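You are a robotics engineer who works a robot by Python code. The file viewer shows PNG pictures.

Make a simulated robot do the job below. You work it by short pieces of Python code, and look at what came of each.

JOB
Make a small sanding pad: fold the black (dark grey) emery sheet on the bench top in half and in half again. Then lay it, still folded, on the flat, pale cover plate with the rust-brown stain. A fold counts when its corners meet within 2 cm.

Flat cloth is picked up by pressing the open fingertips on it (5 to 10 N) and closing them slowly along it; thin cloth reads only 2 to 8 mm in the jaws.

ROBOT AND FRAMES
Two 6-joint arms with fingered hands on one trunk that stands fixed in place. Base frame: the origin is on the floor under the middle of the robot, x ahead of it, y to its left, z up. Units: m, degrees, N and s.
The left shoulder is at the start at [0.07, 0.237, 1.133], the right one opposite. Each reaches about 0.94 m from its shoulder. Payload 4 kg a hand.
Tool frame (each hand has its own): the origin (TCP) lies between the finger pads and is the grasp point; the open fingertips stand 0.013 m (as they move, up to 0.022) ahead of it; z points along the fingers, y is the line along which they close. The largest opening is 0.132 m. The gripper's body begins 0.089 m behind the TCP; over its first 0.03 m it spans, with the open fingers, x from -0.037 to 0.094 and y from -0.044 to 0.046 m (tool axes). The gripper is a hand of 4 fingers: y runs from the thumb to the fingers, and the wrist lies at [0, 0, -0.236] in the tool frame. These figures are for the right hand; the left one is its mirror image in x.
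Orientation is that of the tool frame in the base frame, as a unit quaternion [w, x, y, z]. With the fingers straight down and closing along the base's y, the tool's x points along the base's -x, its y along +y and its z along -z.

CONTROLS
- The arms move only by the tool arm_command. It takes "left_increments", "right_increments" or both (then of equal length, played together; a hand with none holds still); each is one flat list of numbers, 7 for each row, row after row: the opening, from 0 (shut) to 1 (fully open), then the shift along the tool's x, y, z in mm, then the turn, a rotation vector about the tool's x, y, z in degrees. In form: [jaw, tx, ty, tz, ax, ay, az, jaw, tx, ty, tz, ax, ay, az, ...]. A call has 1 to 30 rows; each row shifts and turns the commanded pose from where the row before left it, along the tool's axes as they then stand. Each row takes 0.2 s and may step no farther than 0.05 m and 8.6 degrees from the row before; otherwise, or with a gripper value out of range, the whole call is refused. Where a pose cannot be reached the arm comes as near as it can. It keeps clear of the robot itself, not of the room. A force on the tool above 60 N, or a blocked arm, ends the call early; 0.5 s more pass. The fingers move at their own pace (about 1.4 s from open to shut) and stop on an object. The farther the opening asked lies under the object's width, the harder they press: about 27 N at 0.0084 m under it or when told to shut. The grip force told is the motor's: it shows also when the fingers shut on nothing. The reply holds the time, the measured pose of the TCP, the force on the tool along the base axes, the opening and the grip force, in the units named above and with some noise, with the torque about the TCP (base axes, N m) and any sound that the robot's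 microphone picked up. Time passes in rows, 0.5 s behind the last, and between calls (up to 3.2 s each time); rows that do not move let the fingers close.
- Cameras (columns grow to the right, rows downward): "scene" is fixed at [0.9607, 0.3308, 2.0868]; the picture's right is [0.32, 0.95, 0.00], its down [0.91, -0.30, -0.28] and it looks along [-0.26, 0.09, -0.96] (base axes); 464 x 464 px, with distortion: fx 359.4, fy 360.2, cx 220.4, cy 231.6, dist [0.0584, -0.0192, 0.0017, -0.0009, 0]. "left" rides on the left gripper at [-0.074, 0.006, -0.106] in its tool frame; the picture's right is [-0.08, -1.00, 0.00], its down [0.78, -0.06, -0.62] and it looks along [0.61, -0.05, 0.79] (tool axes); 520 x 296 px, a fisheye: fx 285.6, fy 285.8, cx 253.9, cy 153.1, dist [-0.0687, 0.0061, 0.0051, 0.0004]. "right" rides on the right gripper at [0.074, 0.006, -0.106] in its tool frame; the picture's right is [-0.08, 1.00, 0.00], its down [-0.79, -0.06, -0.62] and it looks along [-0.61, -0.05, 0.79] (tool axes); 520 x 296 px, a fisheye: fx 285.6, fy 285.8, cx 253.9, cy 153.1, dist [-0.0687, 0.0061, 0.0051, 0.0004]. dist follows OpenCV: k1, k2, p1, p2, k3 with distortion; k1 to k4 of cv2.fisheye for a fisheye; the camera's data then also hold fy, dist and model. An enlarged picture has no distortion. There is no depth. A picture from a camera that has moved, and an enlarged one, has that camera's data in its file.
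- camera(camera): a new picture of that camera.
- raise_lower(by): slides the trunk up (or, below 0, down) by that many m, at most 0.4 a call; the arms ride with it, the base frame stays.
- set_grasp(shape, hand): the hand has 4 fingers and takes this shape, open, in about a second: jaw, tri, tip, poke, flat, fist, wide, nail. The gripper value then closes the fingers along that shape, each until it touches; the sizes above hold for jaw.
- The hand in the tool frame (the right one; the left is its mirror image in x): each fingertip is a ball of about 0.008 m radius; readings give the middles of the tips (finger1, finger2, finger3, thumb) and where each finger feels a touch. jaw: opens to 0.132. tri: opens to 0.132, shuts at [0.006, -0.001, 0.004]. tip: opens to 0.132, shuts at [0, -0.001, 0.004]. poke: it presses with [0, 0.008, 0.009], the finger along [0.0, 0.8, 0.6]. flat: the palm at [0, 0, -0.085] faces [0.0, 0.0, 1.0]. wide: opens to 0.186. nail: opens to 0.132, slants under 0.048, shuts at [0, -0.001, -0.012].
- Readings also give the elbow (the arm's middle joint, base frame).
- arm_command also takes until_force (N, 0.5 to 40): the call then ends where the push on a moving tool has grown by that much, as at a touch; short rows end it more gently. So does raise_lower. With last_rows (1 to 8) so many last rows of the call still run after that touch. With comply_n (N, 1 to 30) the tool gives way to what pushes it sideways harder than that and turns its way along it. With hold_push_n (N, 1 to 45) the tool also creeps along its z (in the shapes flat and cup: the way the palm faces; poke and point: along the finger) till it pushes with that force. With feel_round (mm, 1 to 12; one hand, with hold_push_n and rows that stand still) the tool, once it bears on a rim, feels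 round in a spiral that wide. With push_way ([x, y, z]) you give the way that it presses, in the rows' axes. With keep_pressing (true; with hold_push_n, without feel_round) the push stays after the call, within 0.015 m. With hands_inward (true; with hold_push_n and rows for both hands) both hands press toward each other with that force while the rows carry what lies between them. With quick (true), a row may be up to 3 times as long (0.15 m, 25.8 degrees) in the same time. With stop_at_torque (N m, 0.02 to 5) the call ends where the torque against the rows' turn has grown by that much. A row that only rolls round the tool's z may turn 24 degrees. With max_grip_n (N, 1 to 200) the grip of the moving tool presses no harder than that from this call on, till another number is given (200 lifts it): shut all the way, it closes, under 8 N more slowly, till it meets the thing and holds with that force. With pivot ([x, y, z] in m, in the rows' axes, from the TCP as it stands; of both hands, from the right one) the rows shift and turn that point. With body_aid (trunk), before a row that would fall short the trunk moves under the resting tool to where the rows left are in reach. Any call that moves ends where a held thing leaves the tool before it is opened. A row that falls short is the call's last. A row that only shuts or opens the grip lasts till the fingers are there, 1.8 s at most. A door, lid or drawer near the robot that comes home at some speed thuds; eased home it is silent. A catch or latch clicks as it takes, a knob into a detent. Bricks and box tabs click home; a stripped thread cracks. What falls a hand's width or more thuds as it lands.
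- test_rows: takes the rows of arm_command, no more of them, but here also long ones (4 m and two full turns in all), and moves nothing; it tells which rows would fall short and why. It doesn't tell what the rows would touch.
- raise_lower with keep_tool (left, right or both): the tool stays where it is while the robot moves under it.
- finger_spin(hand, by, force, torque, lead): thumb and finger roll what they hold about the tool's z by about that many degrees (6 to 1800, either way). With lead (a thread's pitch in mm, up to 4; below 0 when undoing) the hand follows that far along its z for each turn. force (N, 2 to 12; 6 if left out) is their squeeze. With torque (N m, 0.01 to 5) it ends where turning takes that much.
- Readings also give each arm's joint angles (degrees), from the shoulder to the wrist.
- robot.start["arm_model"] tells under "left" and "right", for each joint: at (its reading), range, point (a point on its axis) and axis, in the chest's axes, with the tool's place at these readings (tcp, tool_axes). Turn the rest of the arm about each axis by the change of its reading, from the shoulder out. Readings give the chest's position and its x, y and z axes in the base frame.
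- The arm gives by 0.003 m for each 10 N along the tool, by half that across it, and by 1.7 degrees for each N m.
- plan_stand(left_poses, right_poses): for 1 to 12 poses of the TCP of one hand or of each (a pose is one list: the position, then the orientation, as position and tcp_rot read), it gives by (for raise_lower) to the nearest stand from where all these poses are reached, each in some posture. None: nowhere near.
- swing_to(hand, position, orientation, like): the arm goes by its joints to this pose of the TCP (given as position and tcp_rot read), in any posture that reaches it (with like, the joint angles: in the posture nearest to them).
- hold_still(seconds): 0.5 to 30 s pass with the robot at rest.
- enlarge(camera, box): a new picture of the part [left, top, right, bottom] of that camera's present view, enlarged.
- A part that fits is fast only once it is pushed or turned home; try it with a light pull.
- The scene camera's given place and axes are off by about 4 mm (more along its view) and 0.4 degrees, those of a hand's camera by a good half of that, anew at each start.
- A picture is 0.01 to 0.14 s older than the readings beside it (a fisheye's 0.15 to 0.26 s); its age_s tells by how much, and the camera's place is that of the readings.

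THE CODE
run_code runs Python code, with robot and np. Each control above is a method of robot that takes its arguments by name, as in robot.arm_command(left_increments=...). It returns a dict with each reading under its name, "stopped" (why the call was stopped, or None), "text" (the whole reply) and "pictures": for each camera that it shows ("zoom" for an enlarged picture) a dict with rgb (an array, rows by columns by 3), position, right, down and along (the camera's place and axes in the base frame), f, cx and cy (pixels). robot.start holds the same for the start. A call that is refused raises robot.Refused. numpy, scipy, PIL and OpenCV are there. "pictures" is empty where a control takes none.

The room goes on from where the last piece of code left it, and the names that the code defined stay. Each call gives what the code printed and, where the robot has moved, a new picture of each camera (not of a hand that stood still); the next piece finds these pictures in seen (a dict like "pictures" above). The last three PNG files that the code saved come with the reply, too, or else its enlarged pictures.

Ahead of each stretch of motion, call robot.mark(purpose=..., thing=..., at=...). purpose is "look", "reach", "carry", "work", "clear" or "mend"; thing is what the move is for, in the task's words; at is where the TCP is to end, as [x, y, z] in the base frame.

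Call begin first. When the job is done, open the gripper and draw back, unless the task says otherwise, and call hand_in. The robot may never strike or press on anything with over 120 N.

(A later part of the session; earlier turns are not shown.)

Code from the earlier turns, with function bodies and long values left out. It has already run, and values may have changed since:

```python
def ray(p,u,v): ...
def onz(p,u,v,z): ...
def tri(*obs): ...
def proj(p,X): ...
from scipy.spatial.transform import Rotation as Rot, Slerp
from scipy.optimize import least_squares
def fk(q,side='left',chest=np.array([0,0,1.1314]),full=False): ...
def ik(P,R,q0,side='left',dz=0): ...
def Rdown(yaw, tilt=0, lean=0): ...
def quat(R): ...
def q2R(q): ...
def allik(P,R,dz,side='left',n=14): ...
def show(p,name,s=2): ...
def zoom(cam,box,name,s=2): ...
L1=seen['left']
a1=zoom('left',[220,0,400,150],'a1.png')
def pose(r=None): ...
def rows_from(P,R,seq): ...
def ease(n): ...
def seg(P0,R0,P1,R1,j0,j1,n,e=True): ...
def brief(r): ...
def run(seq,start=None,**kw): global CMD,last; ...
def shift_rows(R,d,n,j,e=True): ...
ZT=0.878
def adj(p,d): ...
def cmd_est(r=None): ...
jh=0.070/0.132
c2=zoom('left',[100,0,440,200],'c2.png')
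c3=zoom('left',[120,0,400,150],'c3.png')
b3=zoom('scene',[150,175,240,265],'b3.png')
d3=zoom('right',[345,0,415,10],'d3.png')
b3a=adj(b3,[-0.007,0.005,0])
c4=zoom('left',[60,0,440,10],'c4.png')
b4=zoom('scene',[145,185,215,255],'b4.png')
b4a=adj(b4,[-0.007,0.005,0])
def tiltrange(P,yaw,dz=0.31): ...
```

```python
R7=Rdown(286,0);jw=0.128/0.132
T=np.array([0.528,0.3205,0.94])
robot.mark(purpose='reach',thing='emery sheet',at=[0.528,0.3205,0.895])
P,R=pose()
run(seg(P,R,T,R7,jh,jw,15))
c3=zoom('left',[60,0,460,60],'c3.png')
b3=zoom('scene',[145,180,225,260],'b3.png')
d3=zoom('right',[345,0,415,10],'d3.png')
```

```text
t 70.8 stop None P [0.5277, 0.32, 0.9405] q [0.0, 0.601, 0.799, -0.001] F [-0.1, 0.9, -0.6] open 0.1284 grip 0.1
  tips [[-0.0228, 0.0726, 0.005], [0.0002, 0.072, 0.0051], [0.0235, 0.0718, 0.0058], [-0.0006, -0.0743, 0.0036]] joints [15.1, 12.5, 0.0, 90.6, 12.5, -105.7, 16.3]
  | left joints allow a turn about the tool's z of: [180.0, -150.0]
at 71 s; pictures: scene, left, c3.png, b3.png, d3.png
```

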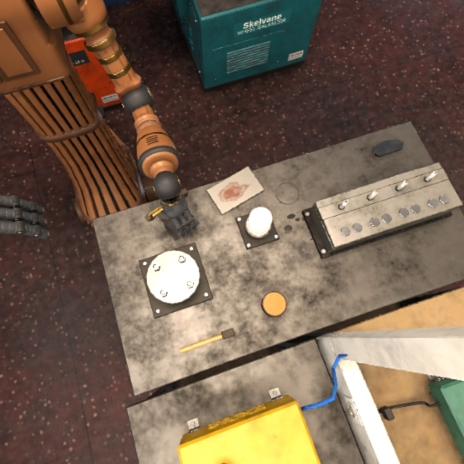

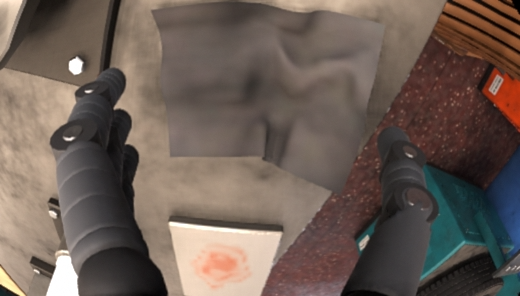

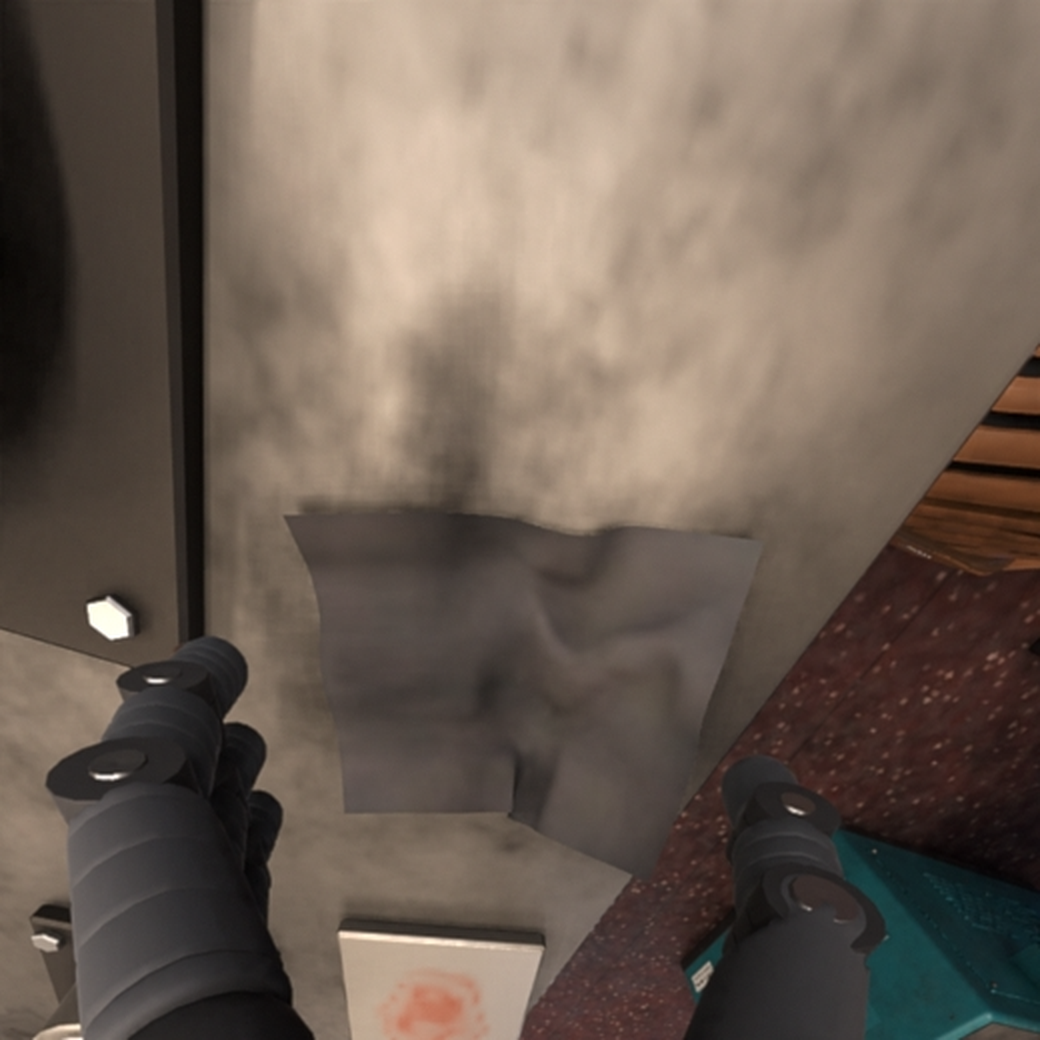

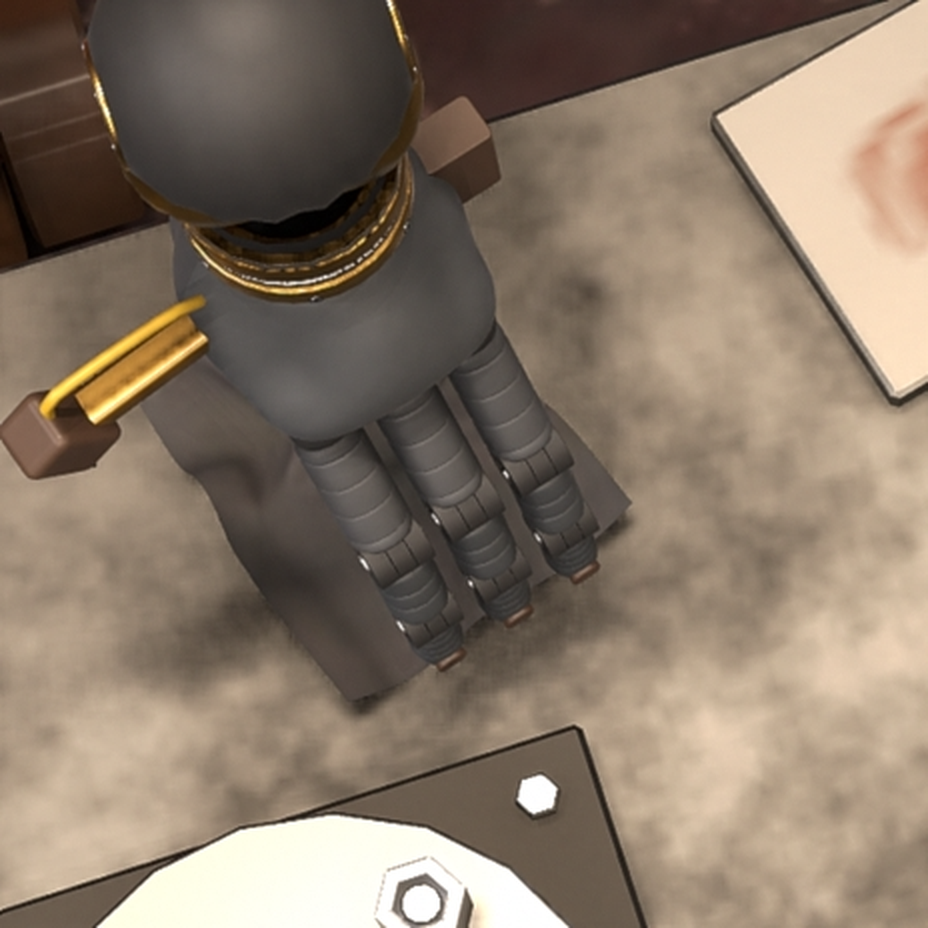

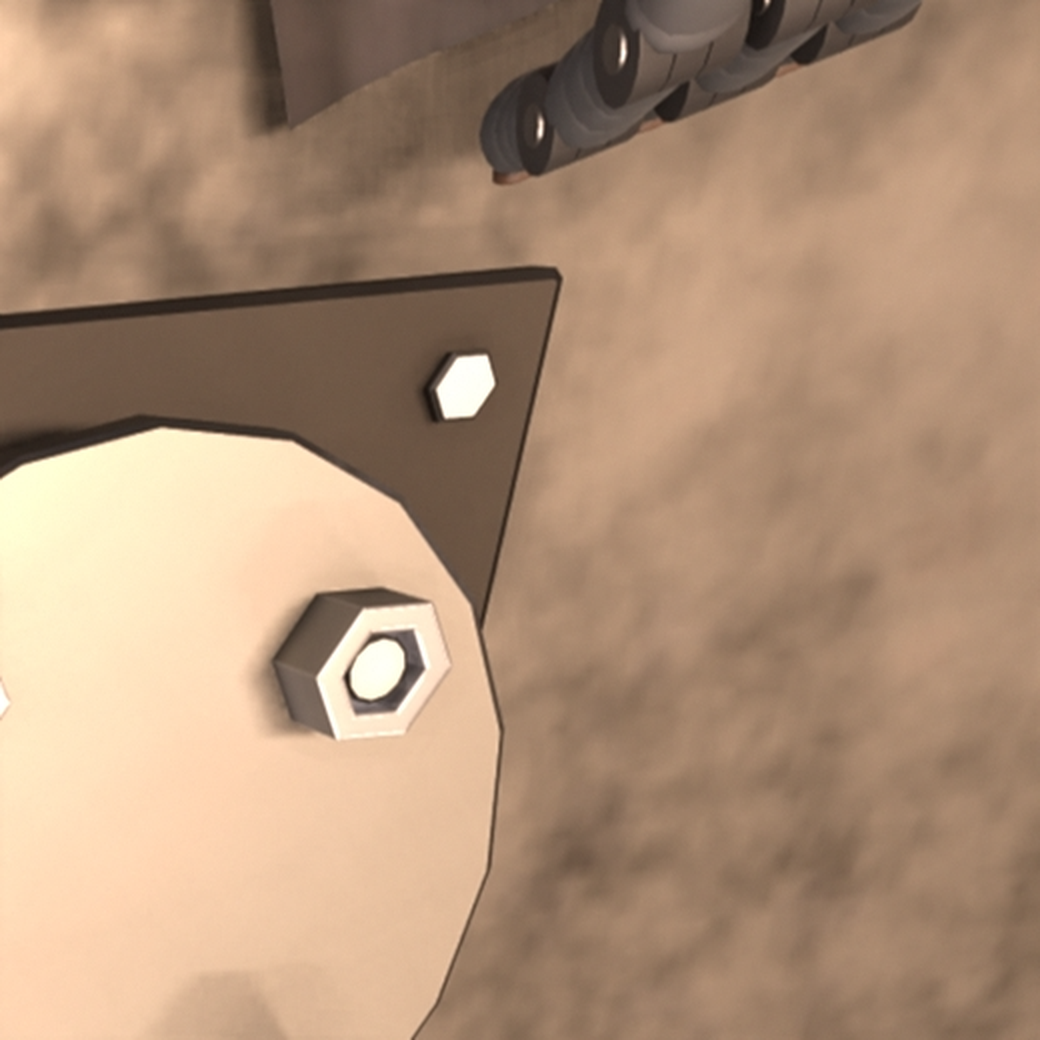

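```python
c6=zoom('left',[145,0,390,195],'c6.png')
c7=zoom('left',[235,100,315,180],'c7.png')
print('NL',tri((c4,645/2,261/2),(c3,650/2,879/2)))
print('NR',tri((c4,191/2,249/2),(c3,762/2,540/2)))
print('FL',tri((c4,627/2,752/2),(c3,345/2,812/2)))
b3a=adj(b3,[-0.007,0.005,0])
print('FR',tri((b3a,356/2,700/2),(c3,284/2,515/2)))
print('pleat crest',tri((c4,608/2,549/2),(c3,514/2,818/2)))
```

```text
NL (array([0.4614, 0.3511, 0.9265]), [0.0033, 0.0033])
NR (array([0.4746, 0.2499, 0.8899]), [0.0012, 0.0012])
FL (array([0.5689, 0.3861, 0.8969]), [0.0036, 0.0036])
FR (array([0.6029, 0.2912, 0.8836]), [0.0009, 0.0009])
pleat crest (array([0.509 , 0.36  , 0.9044]), [0.0042, 0.0042])
at 71 s; pictures: c6.png, c7.png
```

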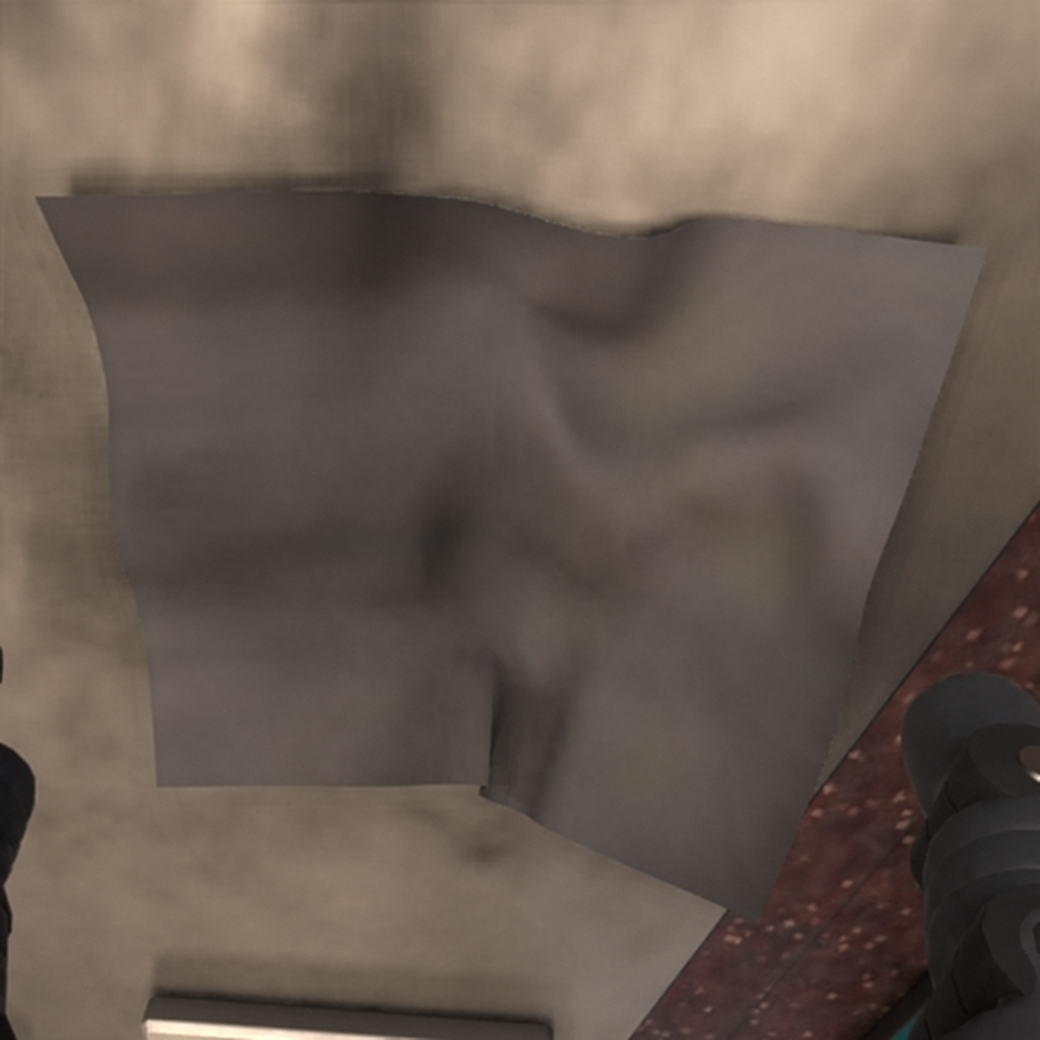

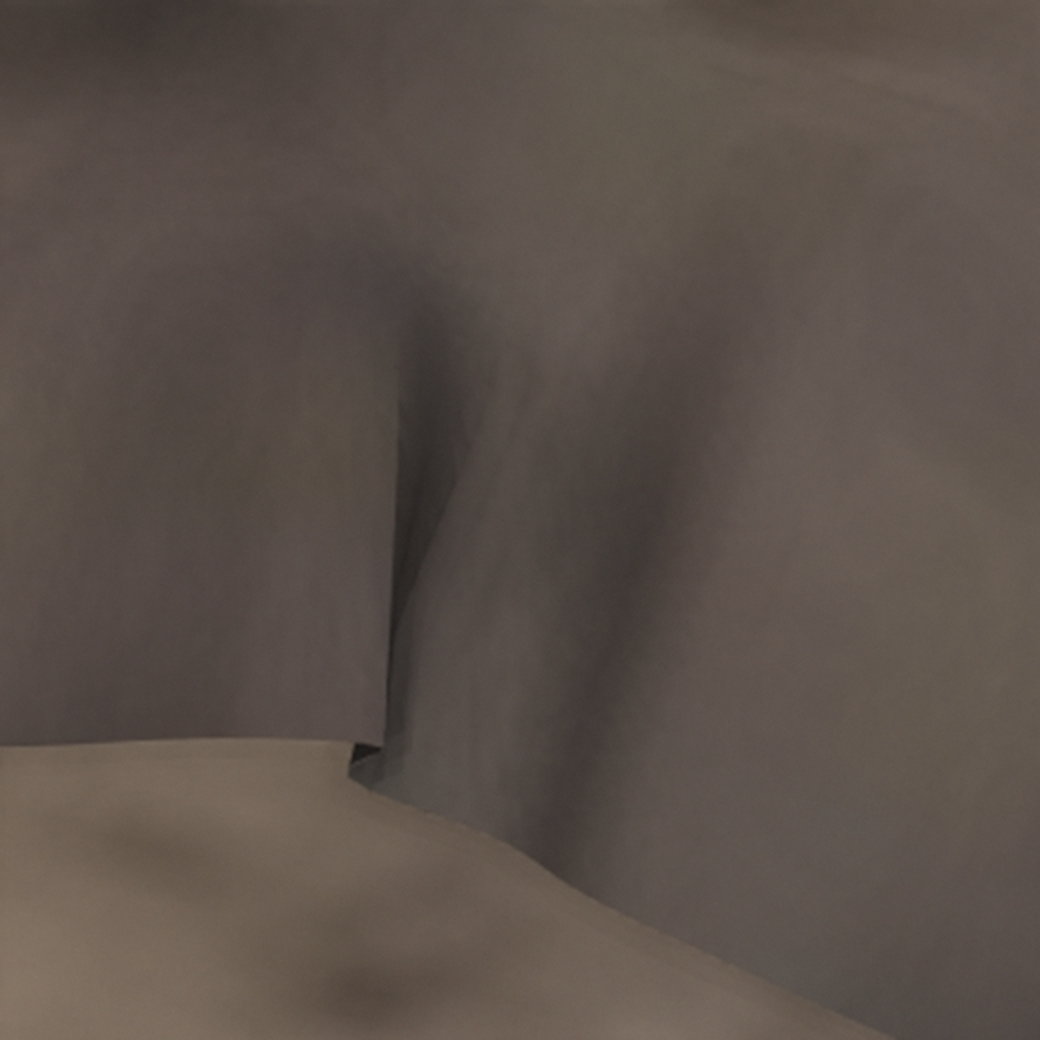

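```python
def dens(pl,n=30):
    pl=np.array(pl,float);out=[]
    for a,b in zip(pl[:-1],pl[1:]): out+=[a+(b-a)*t for t in np.arange(n)/n]
    return out+[pl[-1]]
def match(pa,A,pb,B,s=2):
    D=dens(B)
    for u,v in A:
        best=min((tri((pa,u/s,v/s),(pb,x/s,y/s)) for x,y in D),key=lambda t:t[1][0])
        print((u,v),best)
# align the two hand views by fixed points
for nm,o1,o2 in [('bolt',(c4,455/2,896/2),(c3,108/2,617/2)),('C',(c4,852/2,766/2),(c3,340/2,931/2)),('B',(c4,987/2,392/2),(c3,542/2,938/2))]:
    z=ZT+(.014 if nm=='bolt' else .009);print(nm,tri(o1,o2),onz(*o1,z),onz(*o2,z))
c6a=adj(c6,[0.003,0.003,0])
print('near edge');match(c4,[(191,249),(240,248),(275,260),(310,275),(340,278),(375,272),(410,258),(450,249),(490,245),(530,244),(580,247),(645,261)],c6a,[(990,235),(985,250),(965,320),(940,400),(915,470),(885,550),(865,620),(850,690),(830,760),(810,810),(785,865),(762,920),(755,935)])
print('far edge');match(c4,[(410,763),(445,758),(480,762),(520,757),(560,752),(627,752)],c6a,[(36,197),(60,240),(88,305),(104,370),(109,440),(113,520),(133,600),(150,660),(158,786),(159,800)])
```

```text
bolt (array([0.6455, 0.3334, 0.9011]), [0.0032, 0.0032]) [0.6572 0.334  0.892 ] [0.6475 0.3365 0.892 ]
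C (array([0.5587, 0.4733, 0.8895]), [0.0046, 0.0046]) [0.5639 0.4786 0.887 ] [0.5552 0.4717 0.887 ]
B (array([0.4524, 0.457 , 0.8761]), [0.0049, 0.0049]) [0.4585 0.4537 0.887 ] [0.4556 0.4404 0.887 ]
near edge
(191, 249) (array([0.4755, 0.2504, 0.8884]), [0.0003, 0.0003])
(240, 248) (array([0.4735, 0.2637, 0.8936]), [0.0, 0.0])
(275, 260) (array([0.4754, 0.2757, 0.905 ]), [0.0, 0.0])
(310, 275) (array([0.4775, 0.2863, 0.915 ]), [0.0, 0.0])
(340, 278) (array([0.4772, 0.2937, 0.9195]), [0.0, 0.0])
(375, 272) (array([0.4753, 0.3012, 0.922 ]), [0.0, 0.0])
(410, 258) (array([0.4719, 0.3078, 0.9213]), [0.0, 0.0])
(450, 249) (array([0.4694, 0.3157, 0.9225]), [0.0, 0.0])
(490, 245) (array([0.4677, 0.3234, 0.9243]), [0.0, 0.0])
(530, 244) (array([0.4662, 0.331 , 0.9254]), [0.0, 0.0])
(580, 247) (array([0.4653, 0.3404, 0.9279]), [0.0, 0.0])
(645, 261) (array([0.465 , 0.3523, 0.9322]), [0.0004, 0.0004])
far edge
(410, 763) (array([0.5844, 0.3134, 0.9139]), [0.0, 0.0])
(445, 758) (array([0.586 , 0.3236, 0.9019]), [0.0, 0.0])
(480, 762) (array([0.5699, 0.3367, 0.9333]), [0.0, 0.0])
(520, 757) (array([0.5691, 0.3485, 0.9263]), [0.0, 0.0])
(560, 752) (array([0.5687, 0.3613, 0.9175]), [0.0, 0.0])
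(627, 752) (array([0.569, 0.386, 0.902]), [0.0014, 0.0014])
at 71 s; pictures: none, as the robot has not moved
```

```python
ZT=0.880
obs=[(c4,'b1',455,896),(c4,'b2',48,829),(c4,'lb',909,876),(c4,'C',852,766),(c4,'B',987,392),
     (c3,'b1',108,617),(c3,'lb',46,940),(c3,'C',340,931),(c3,'B',542,938),
     (c6,'C',146,1020),
     (c2,'b1',320,891),(c2,'C',962,718),
     (a1,'lb',800,893),(L1,'b1',183*2,185*2),(L1,'lb',378*2,133*2),(L1,'b3',210*2,265*2),(L1,'lb2',361*2,208*2),(L1,'lb3',458*2,134*2)]
obs=[o for o in obs if o[1] not in('b3','lb2','lb3','b2')]
names=['b1','lb','C','B'];X0=np.array([[.655,.333,.894],[.605,.52,.894],[.562,.476,.889],[.458,.45,.889]])
def fix(p,x):
    M=np.c_[p['right'],p['down'],p['along']];q=dict(p)
    q['position']=p['position']+M@x[:3];M2=M@Rot.from_rotvec(x[3:6]).as_matrix()
    q['right'],q['down'],q['along']=M2.T;return q
def res(x):
    X=x[6:].reshape(-1,3);out=[]
    for p,n,u,v in obs:
        o,d=ray(fix(p,x[:6]),u/2,v/2);out+=list(np.cross(X[names.index(n)]-o,d)/0.0008)
    out+=list(x[:3]/0.004)+list(x[3:6]/np.radians(.5))+[(X[2,2]-X[3,2])/.0003,(X[2,2]-.889)/.002,(X[0,2]-X[1,2])/.002]
    return np.array(out)
s=least_squares(res,np.r_[np.zeros(6),X0.ravel()]);CAL=s.x[:6]
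print(CAL[:3],np.degrees(CAL[3:]),s.x[6:].reshape(-1,3),np.abs(res(s.x)[:-9]).reshape(-1,3).max(1)*.8)
for nm,(u,v),z in [('b1',(537,795),s.x[8]),('C',(897,400),s.x[14]),('B',(717,120),s.x[17])]:
    print(nm,'scene',onz(b3,u/2,v/2,z))
```

```text
[-0.0258 -0.0131  0.055 ] [-3.0441  4.7236  1.3983] [[0.6316 0.3343 0.8915]
 [0.6373 0.5111 0.8646]
 [0.5627 0.4161 0.9011]
 [0.4975 0.4059 0.9013]] [14.2312  9.284  11.3208  2.8472 10.3539 22.2684  4.2029  3.6294  3.9107
  8.482  12.6889  7.4624  5.9747  9.6666]
b1 scene [0.6572 0.3279 0.8915]
C scene [0.5777 0.4661 0.9011]
B scene [0.4747 0.4428 0.9013]
at 71 s; pictures: none, as the robot has not moved
```

```python
for p,n,u,v in obs: print(n,p['position'],onz(p,u/2,v/2,X0[names.index(n)][2]))
```

```text
b1 [0.4998 0.3396 1.0797] [0.6555 0.3341 0.894 ]
lb [0.4998 0.3396 1.0797] [0.6035 0.5267 0.894 ]
C [0.4998 0.3396 1.0797] [0.5633 0.4771 0.889 ]
B [0.4998 0.3396 1.0797] [0.459  0.4525 0.889 ]
b1 [0.5538 0.2515 1.0449] [0.6463 0.3354 0.894 ]
lb [0.5538 0.2515 1.0449] [0.6918 0.5211 0.894 ]
C [0.5538 0.2515 1.0449] [0.5552 0.4689 0.889 ]
B [0.5538 0.2515 1.0449] [0.4568 0.438  0.889 ]
C [0.5538 0.2515 1.0449] [0.5557 0.4693 0.889 ]
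b1 [0.4941 0.3402 1.0006] [0.6535 0.3336 0.894 ]
C [0.4941 0.3402 1.0006] [0.5621 0.4737 0.889 ]
lb [0.4609 0.4155 1.0905] [0.6011 0.5206 0.894 ]
b1 [0.4609 0.4155 1.0905] [0.6508 0.3324 0.894 ]
lb [0.4609 0.4155 1.0905] [0.5982 0.5173 0.894 ]
at 71 s; pictures: none, as the robot has not moved
```

```python
obs=[o for o in obs if not(o[0] is c3 and o[1]=='lb')]
s=least_squares(res,np.r_[np.zeros(6),X0.ravel()]);CAL=s.x[:6]
print(CAL[:3],np.degrees(CAL[3:]),s.x[6:].reshape(-1,3),np.abs(res(s.x)[:-9]).reshape(-1,3).max(1)*.8)
for nm,(u,v),z in [('b1',(537,795),s.x[8]),('C',(897,400),s.x[14]),('B',(717,120),s.x[17])]:
    print(nm,'scene',onz(b3,u/2,v/2,z))
F=lambda p:fix(p,CAL)
print('NL',tri((F(c4),645/2,261/2),(F(c6),762/2,920/2)))
print('NR',tri((F(c4),191/2,249/2),(F(c6),985/2,250/2)))
print('FL',tri((F(c4),627/2,752/2),(F(c6),158/2,786/2)))
print('FR',tri((adj(b3,[-.009,.004,0]),356/2,700/2),(F(c6),36/2,197/2)))
print('near edge');match(F(c4),[(191,249),(275,260),(340,278),(410,258),(490,245),(580,247),(645,261)],F(c6),[(990,235),(985,250),(965,320),(940,400),(915,470),(885,550),(865,620),(850,690),(830,760),(810,810),(785,865),(762,920),(755,935)])
print('left edge');match(F(c4),[(638,320),(627,400),(619,470),(617,500),(622,520),(608,549),(594,556),(596,585),(615,630),(625,690)],F(c6),[(762,920),(650,868),(530,815),(481,795),(487,785),(400,783),(158,786)])
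print('right edge');match(F(c6),[(100,196),(200,193),(350,190),(450,196),(540,220),(630,238),(710,216),(850,230)],F(c4),[(191,249),(230,340),(255,430),(275,520),(292,600),(325,705),(350,790)])
```

```text
[-0.0032 -0.0046 -0.0093] [-1.1184  0.3903 -1.1605] [[0.6495 0.3316 0.9015]
 [0.5906 0.5167 0.9036]
 [0.5575 0.4785 0.8877]
 [0.4515 0.4472 0.8875]] [1.2975 1.993  0.6217 1.5458 0.4385 0.5691 2.036  0.8151 0.988  0.3328
 0.5108 1.0256 2.0033]
b1 scene [0.6597 0.3279 0.9015]
C scene [0.5733 0.4677 0.8877]
B scene [0.469  0.444  0.8875]
NL (array([0.4581, 0.3471, 0.9282]), [0.0, 0.0])
NR (array([0.4732, 0.2423, 0.8858]), [0.0017, 0.0017])
FL (array([0.5695, 0.3859, 0.8969]), [0.0003, 0.0003])
FR (array([0.6055, 0.2884, 0.8953]), [0.0016, 0.0016])
near edge
(191, 249) (array([0.4726, 0.2406, 0.8827]), [0.0014, 0.0014])
(275, 260) (array([0.47  , 0.2637, 0.893 ]), [0.0, 0.0])
(340, 278) (array([0.4712, 0.2831, 0.9074]), [0.0, 0.0])
(410, 258) (array([0.4646, 0.2981, 0.9073]), [0.0, 0.0])
(490, 245) (array([0.4603, 0.3159, 0.915 ]), [0.0, 0.0])
(580, 247) (array([0.4575, 0.3343, 0.9205]), [0.0, 0.0])
(645, 261) (array([0.4581, 0.3471, 0.9282]), [0.0, 0.0])
left edge
(638, 320) (array([0.4654, 0.3489, 0.924 ]), [0.0001, 0.0001])
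(627, 400) (array([0.477 , 0.3511, 0.9187]), [0.0002, 0.0002])
(619, 470) (array([0.4897, 0.3543, 0.9118]), [0.0, 0.0])
(617, 500) (array([0.496 , 0.3563, 0.9077]), [0.0001, 0.0001])
(622, 520) (array([0.5001, 0.3596, 0.9027]), [0.0001, 0.0001])
(608, 549) (array([0.5076, 0.3578, 0.904 ]), [0.0, 0.0])
(594, 556) (array([0.51  , 0.3542, 0.9059]), [0.0, 0.0])
(596, 585) (array([0.5171, 0.357 , 0.9048]), [0.0, 0.0])
(615, 630) (array([0.5288, 0.3674, 0.8984]), [0.0003, 0.0003])
(625, 690) (array([0.5479, 0.3778, 0.8956]), [0.0003, 0.0003])
right edge
(100, 196) (array([0.5965, 0.282 , 0.9012]), [0.0, 0.0])
(200, 193) (array([0.5845, 0.2773, 0.8979]), [0.0002, 0.0002])
(350, 190) (array([0.566 , 0.2702, 0.894 ]), [0.0001, 0.0001])
(450, 196) (array([0.5525, 0.2657, 0.8928]), [0.0002, 0.0002])
(540, 220) (array([0.5401, 0.2635, 0.8952]), [0.0001, 0.0001])
(630, 238) (array([0.527 , 0.2609, 0.8943]), [0.0, 0.0])
(710, 216) (array([0.5156, 0.2549, 0.8854]), [0.0001, 0.0001])
(850, 230) (array([0.4938, 0.2488, 0.8823]), [0.0, 0.0])
at 71 s; pictures: none, as the robot has not moved
```

```python
R8=Rdown(287,-0.4);jk=0.048/0.132
T=np.array([0.5165,0.347,0.898])
robot.mark(purpose='mend',thing='emery sheet',at=[0.5165,0.347,0.894])
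P,R=pose()
A=T+[0,0,0.046]
sq=seg(P,R,A,R8,jw,jk,6)+seg(A,R8,T,R8,jk,jk,8)
run(sq)
c6=zoom('left',[120,0,420,220],'c6.png')
```

```text
t 73.9 stop None P [0.5185, 0.3471, 0.8977] q [0.002, 0.598, 0.802, 0.004] F [0.1, 0.5, 0.2] open 0.0476 grip 0.0
  tips [[-0.0231, 0.0323, 0.0048], [-0.0003, 0.0301, 0.0052], [0.0236, 0.0321, 0.0049], [0.0015, -0.0343, 0.0027]] joints [12.2, 15.4, 0.0, 86.3, 14.9, -98.1, 15.5]
  | left joints allow a turn about the tool's z of: [180.0, -150.0]
at 74 s; pictures: scene, left, c6.png
```

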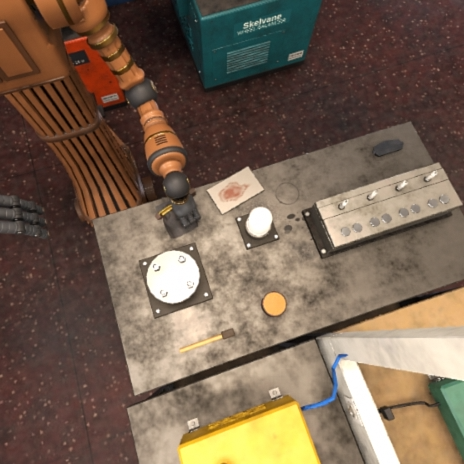

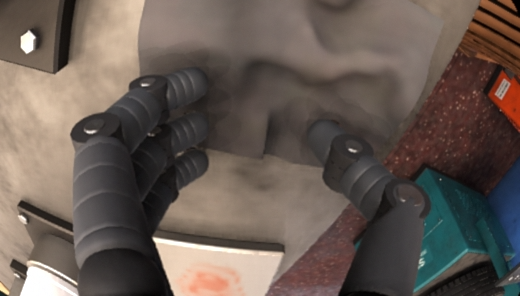

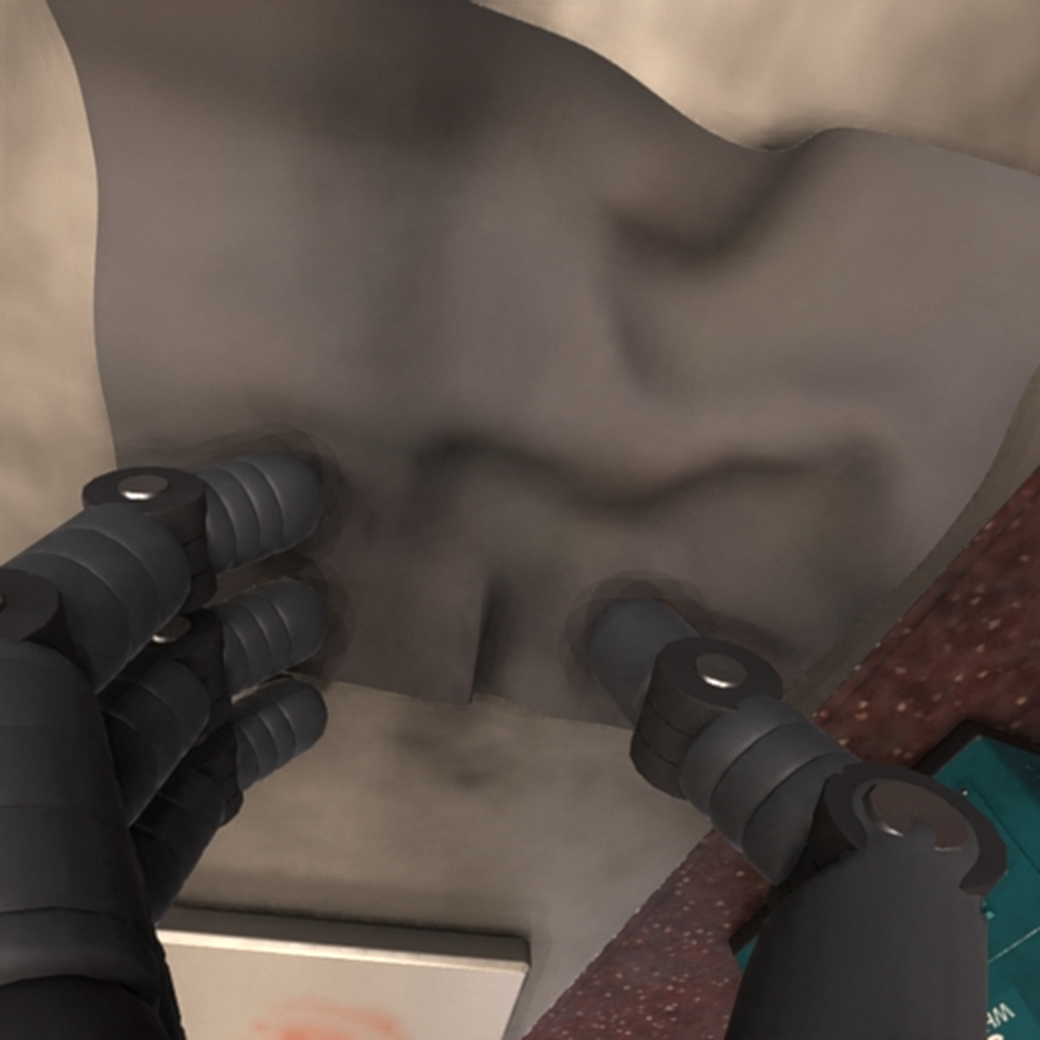

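```python
rows=[jk,0,0,0,0,0,0]*7;N=8;jl=0.073/0.132
for i in range(N): rows+=[jk+(jl-jk)*(i+1)/N,0,0,0,0,0,0]
last=robot.arm_command(left_increments=rows,hold_push_n=16);brief(last);print(last['left_ft_torque'])
c6=zoom('left',[100,0,440,220],'c6.png')
b3=zoom('scene',[145,180,225,260],'b3.png')
```

```text
t 78.2 stop None P [0.5211, 0.3464, 0.8939] q [0.004, 0.597, 0.802, 0.003] F [0.2, -0.5, 16.2] open 0.0699 grip 8.3
  tips [[-0.0235, 0.0418, 0.0052], [-0.0001, 0.0431, 0.0045], [0.0219, 0.0434, 0.005], [0.0003, -0.0457, 0.0033]] joints [12.6, 15.3, 0.0, 85.1, 15.1, -97.3, 15.5]
  | left_mean force: [0.03, 0.84, 14.89]
  | left_touch: [-, -, [0.0236, 0.0452, 0.0144], [0.0024, -0.0513, 0.0136]]
  | left joints allow a turn about the tool's z of: [180.0, -150.0]
[-0.06, 0.01, 0.03]
at 79 s; pictures: scene, left, c6.png, b3.png
```

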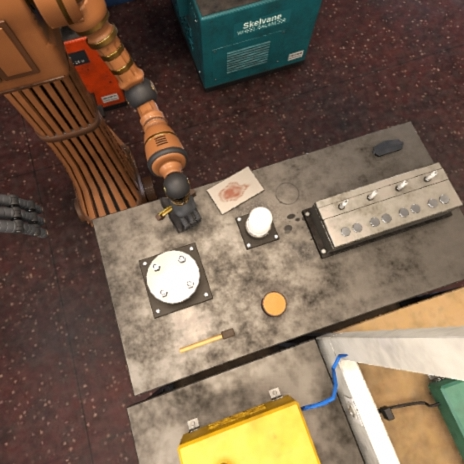

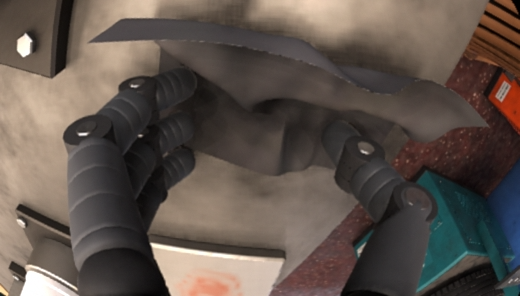

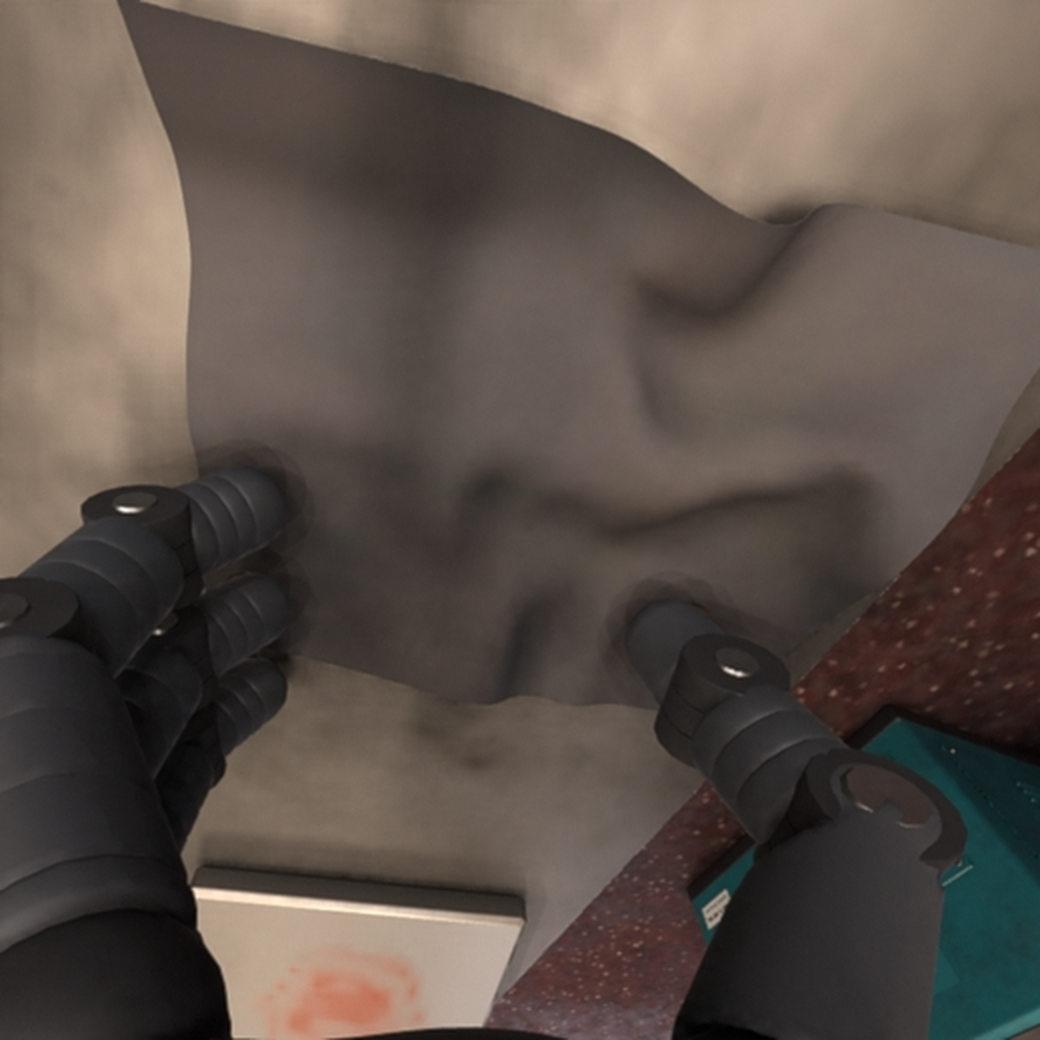

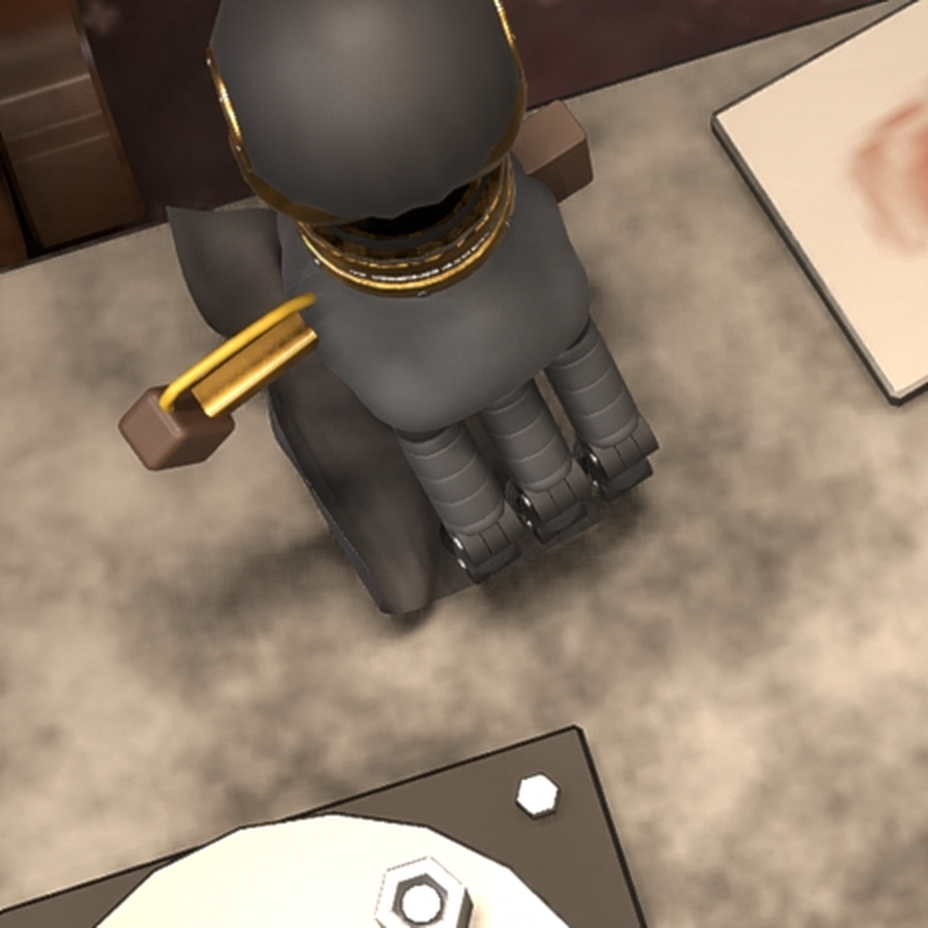

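```python
r=robot.camera(camera='left');print(r['text'])
c6=zoom('left',[70,0,500,220],'c6.png')
last=robot.hold_still(seconds=0.5);brief(last);print(last['left_ft_torque'])
c7=zoom('left',[70,0,500,220],'c7.png')
```

```text
taken
t 79.3 stop None P [0.5214, 0.3465, 0.8938] q [0.004, 0.597, 0.802, 0.004] F [1.6, 0.2, 15.9] open 0.0616 grip 1.0
  tips [[-0.0228, 0.0354, 0.0055], [-0.0007, 0.0384, 0.0055], [0.0231, 0.0379, 0.0048], [0.001, -0.042, 0.0028]] joints [12.6, 15.3, 0.0, 85.1, 15.0, -97.2, 15.5]
  | left_mean force: [0.96, 0.11, 15.73]
  | left_touch: [-, -, [0.0243, 0.0391, 0.0147], [0.0026, -0.0471, 0.0131]]
[0.0, 0.05, -0.02]
at 79 s; pictures: scene, c6.png, c7.png
```

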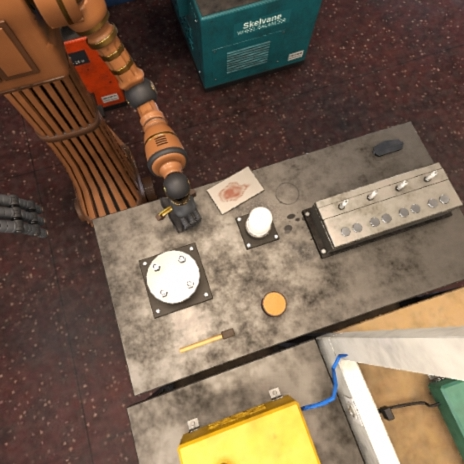

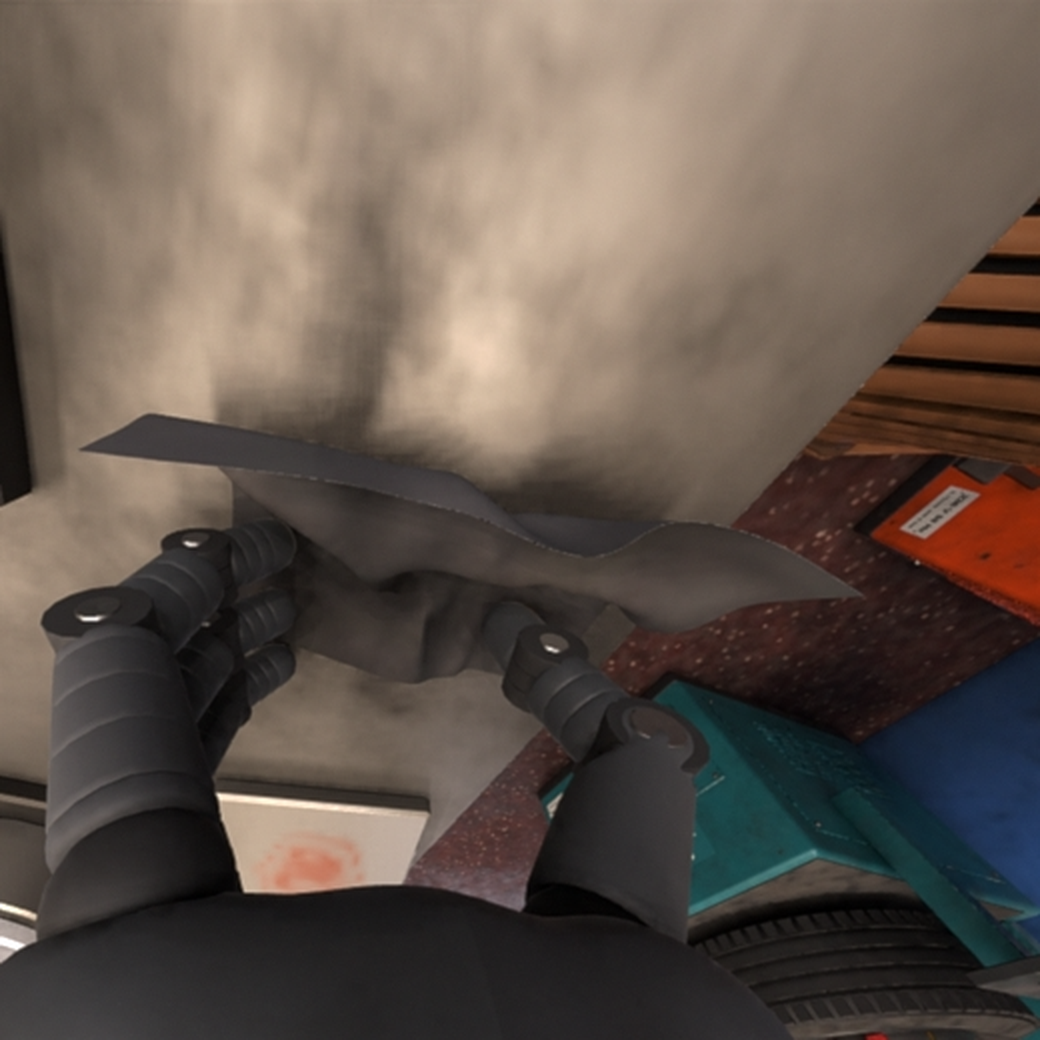

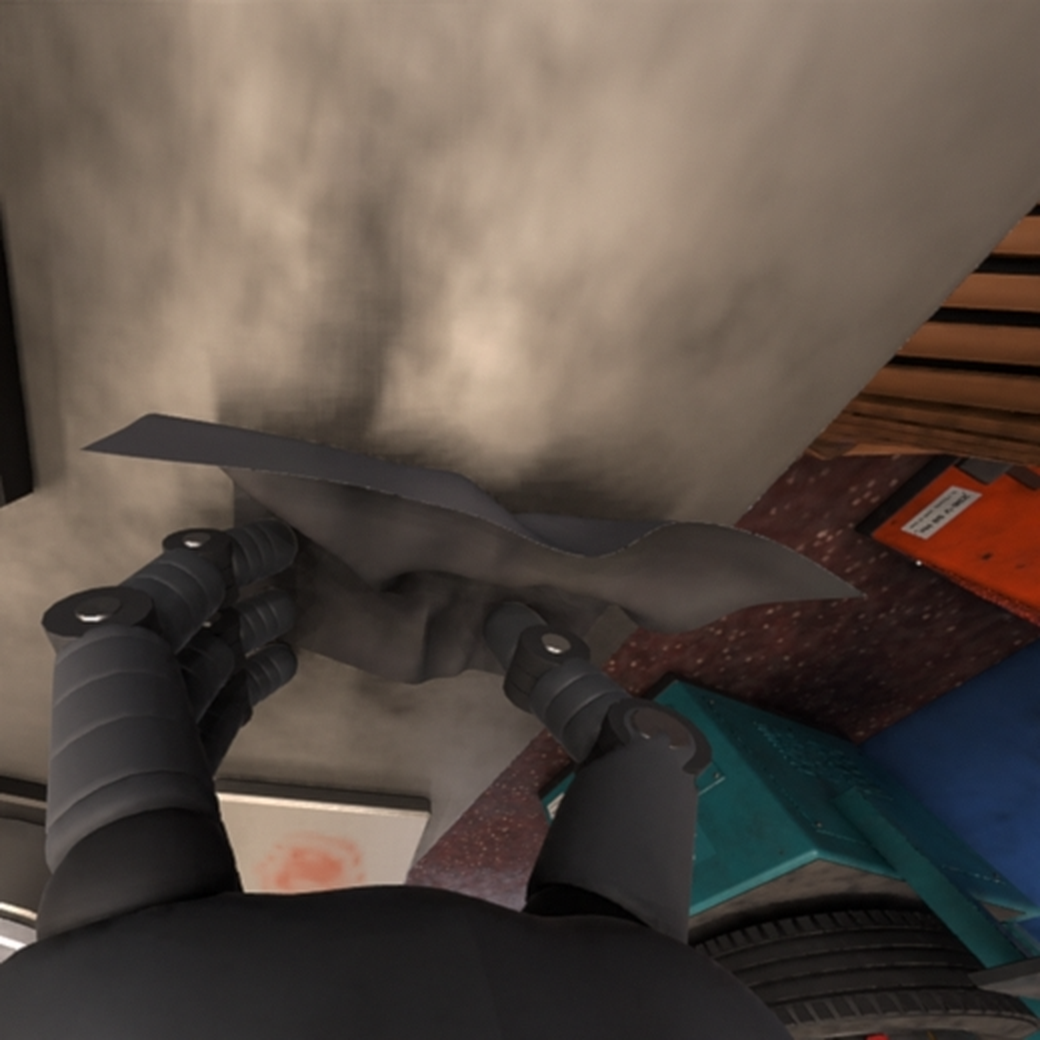

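```python
Pc,Rc=cmd_est();Rc=Rdown(286.7,-0.2)
jm=0.080/0.132
T=np.array([0.526,0.335,0.955])
robot.mark(purpose='mend',thing='emery sheet',at=list(map(float,T)))
sq=seg(Pc,Rc,Pc,Rc,jl,jm,3,False)+seg(Pc,Rc,Pc,Rc,jm,jm,2,False)+seg(Pc,Rc,Pc+[0,0,0.02],Rc,jm,jm,3,False)+seg(Pc+[0,0,0.02],Rc,T,Rc,jm,jm,5)
run(sq,start=(Pc,Rc))
last=robot.hold_still(seconds=0.5)
c6=zoom('left',[110,0,420,180],'c6.png')
b3=zoom('scene',[145,180,225,260],'b3.png')
```

```text
t 83.0 stop None P [0.5234, 0.3356, 0.9516] q [0.004, 0.597, 0.802, 0.003] F [0.1, -0.4, -0.2] open 0.08 grip 0.0
  tips [[-0.0221, 0.0476, 0.0044], [-0.0004, 0.0474, 0.0054], [0.023, 0.0478, 0.0049], [-0.0003, -0.0503, 0.0038]] joints [14.2, 15.4, 0.0, 93.3, 15.5, -106.7, 17.7]
  | left joints allow a turn about the tool's z of: [190.0, -150.0]
at 84 s; pictures: scene, left, c6.png, b3.png
```

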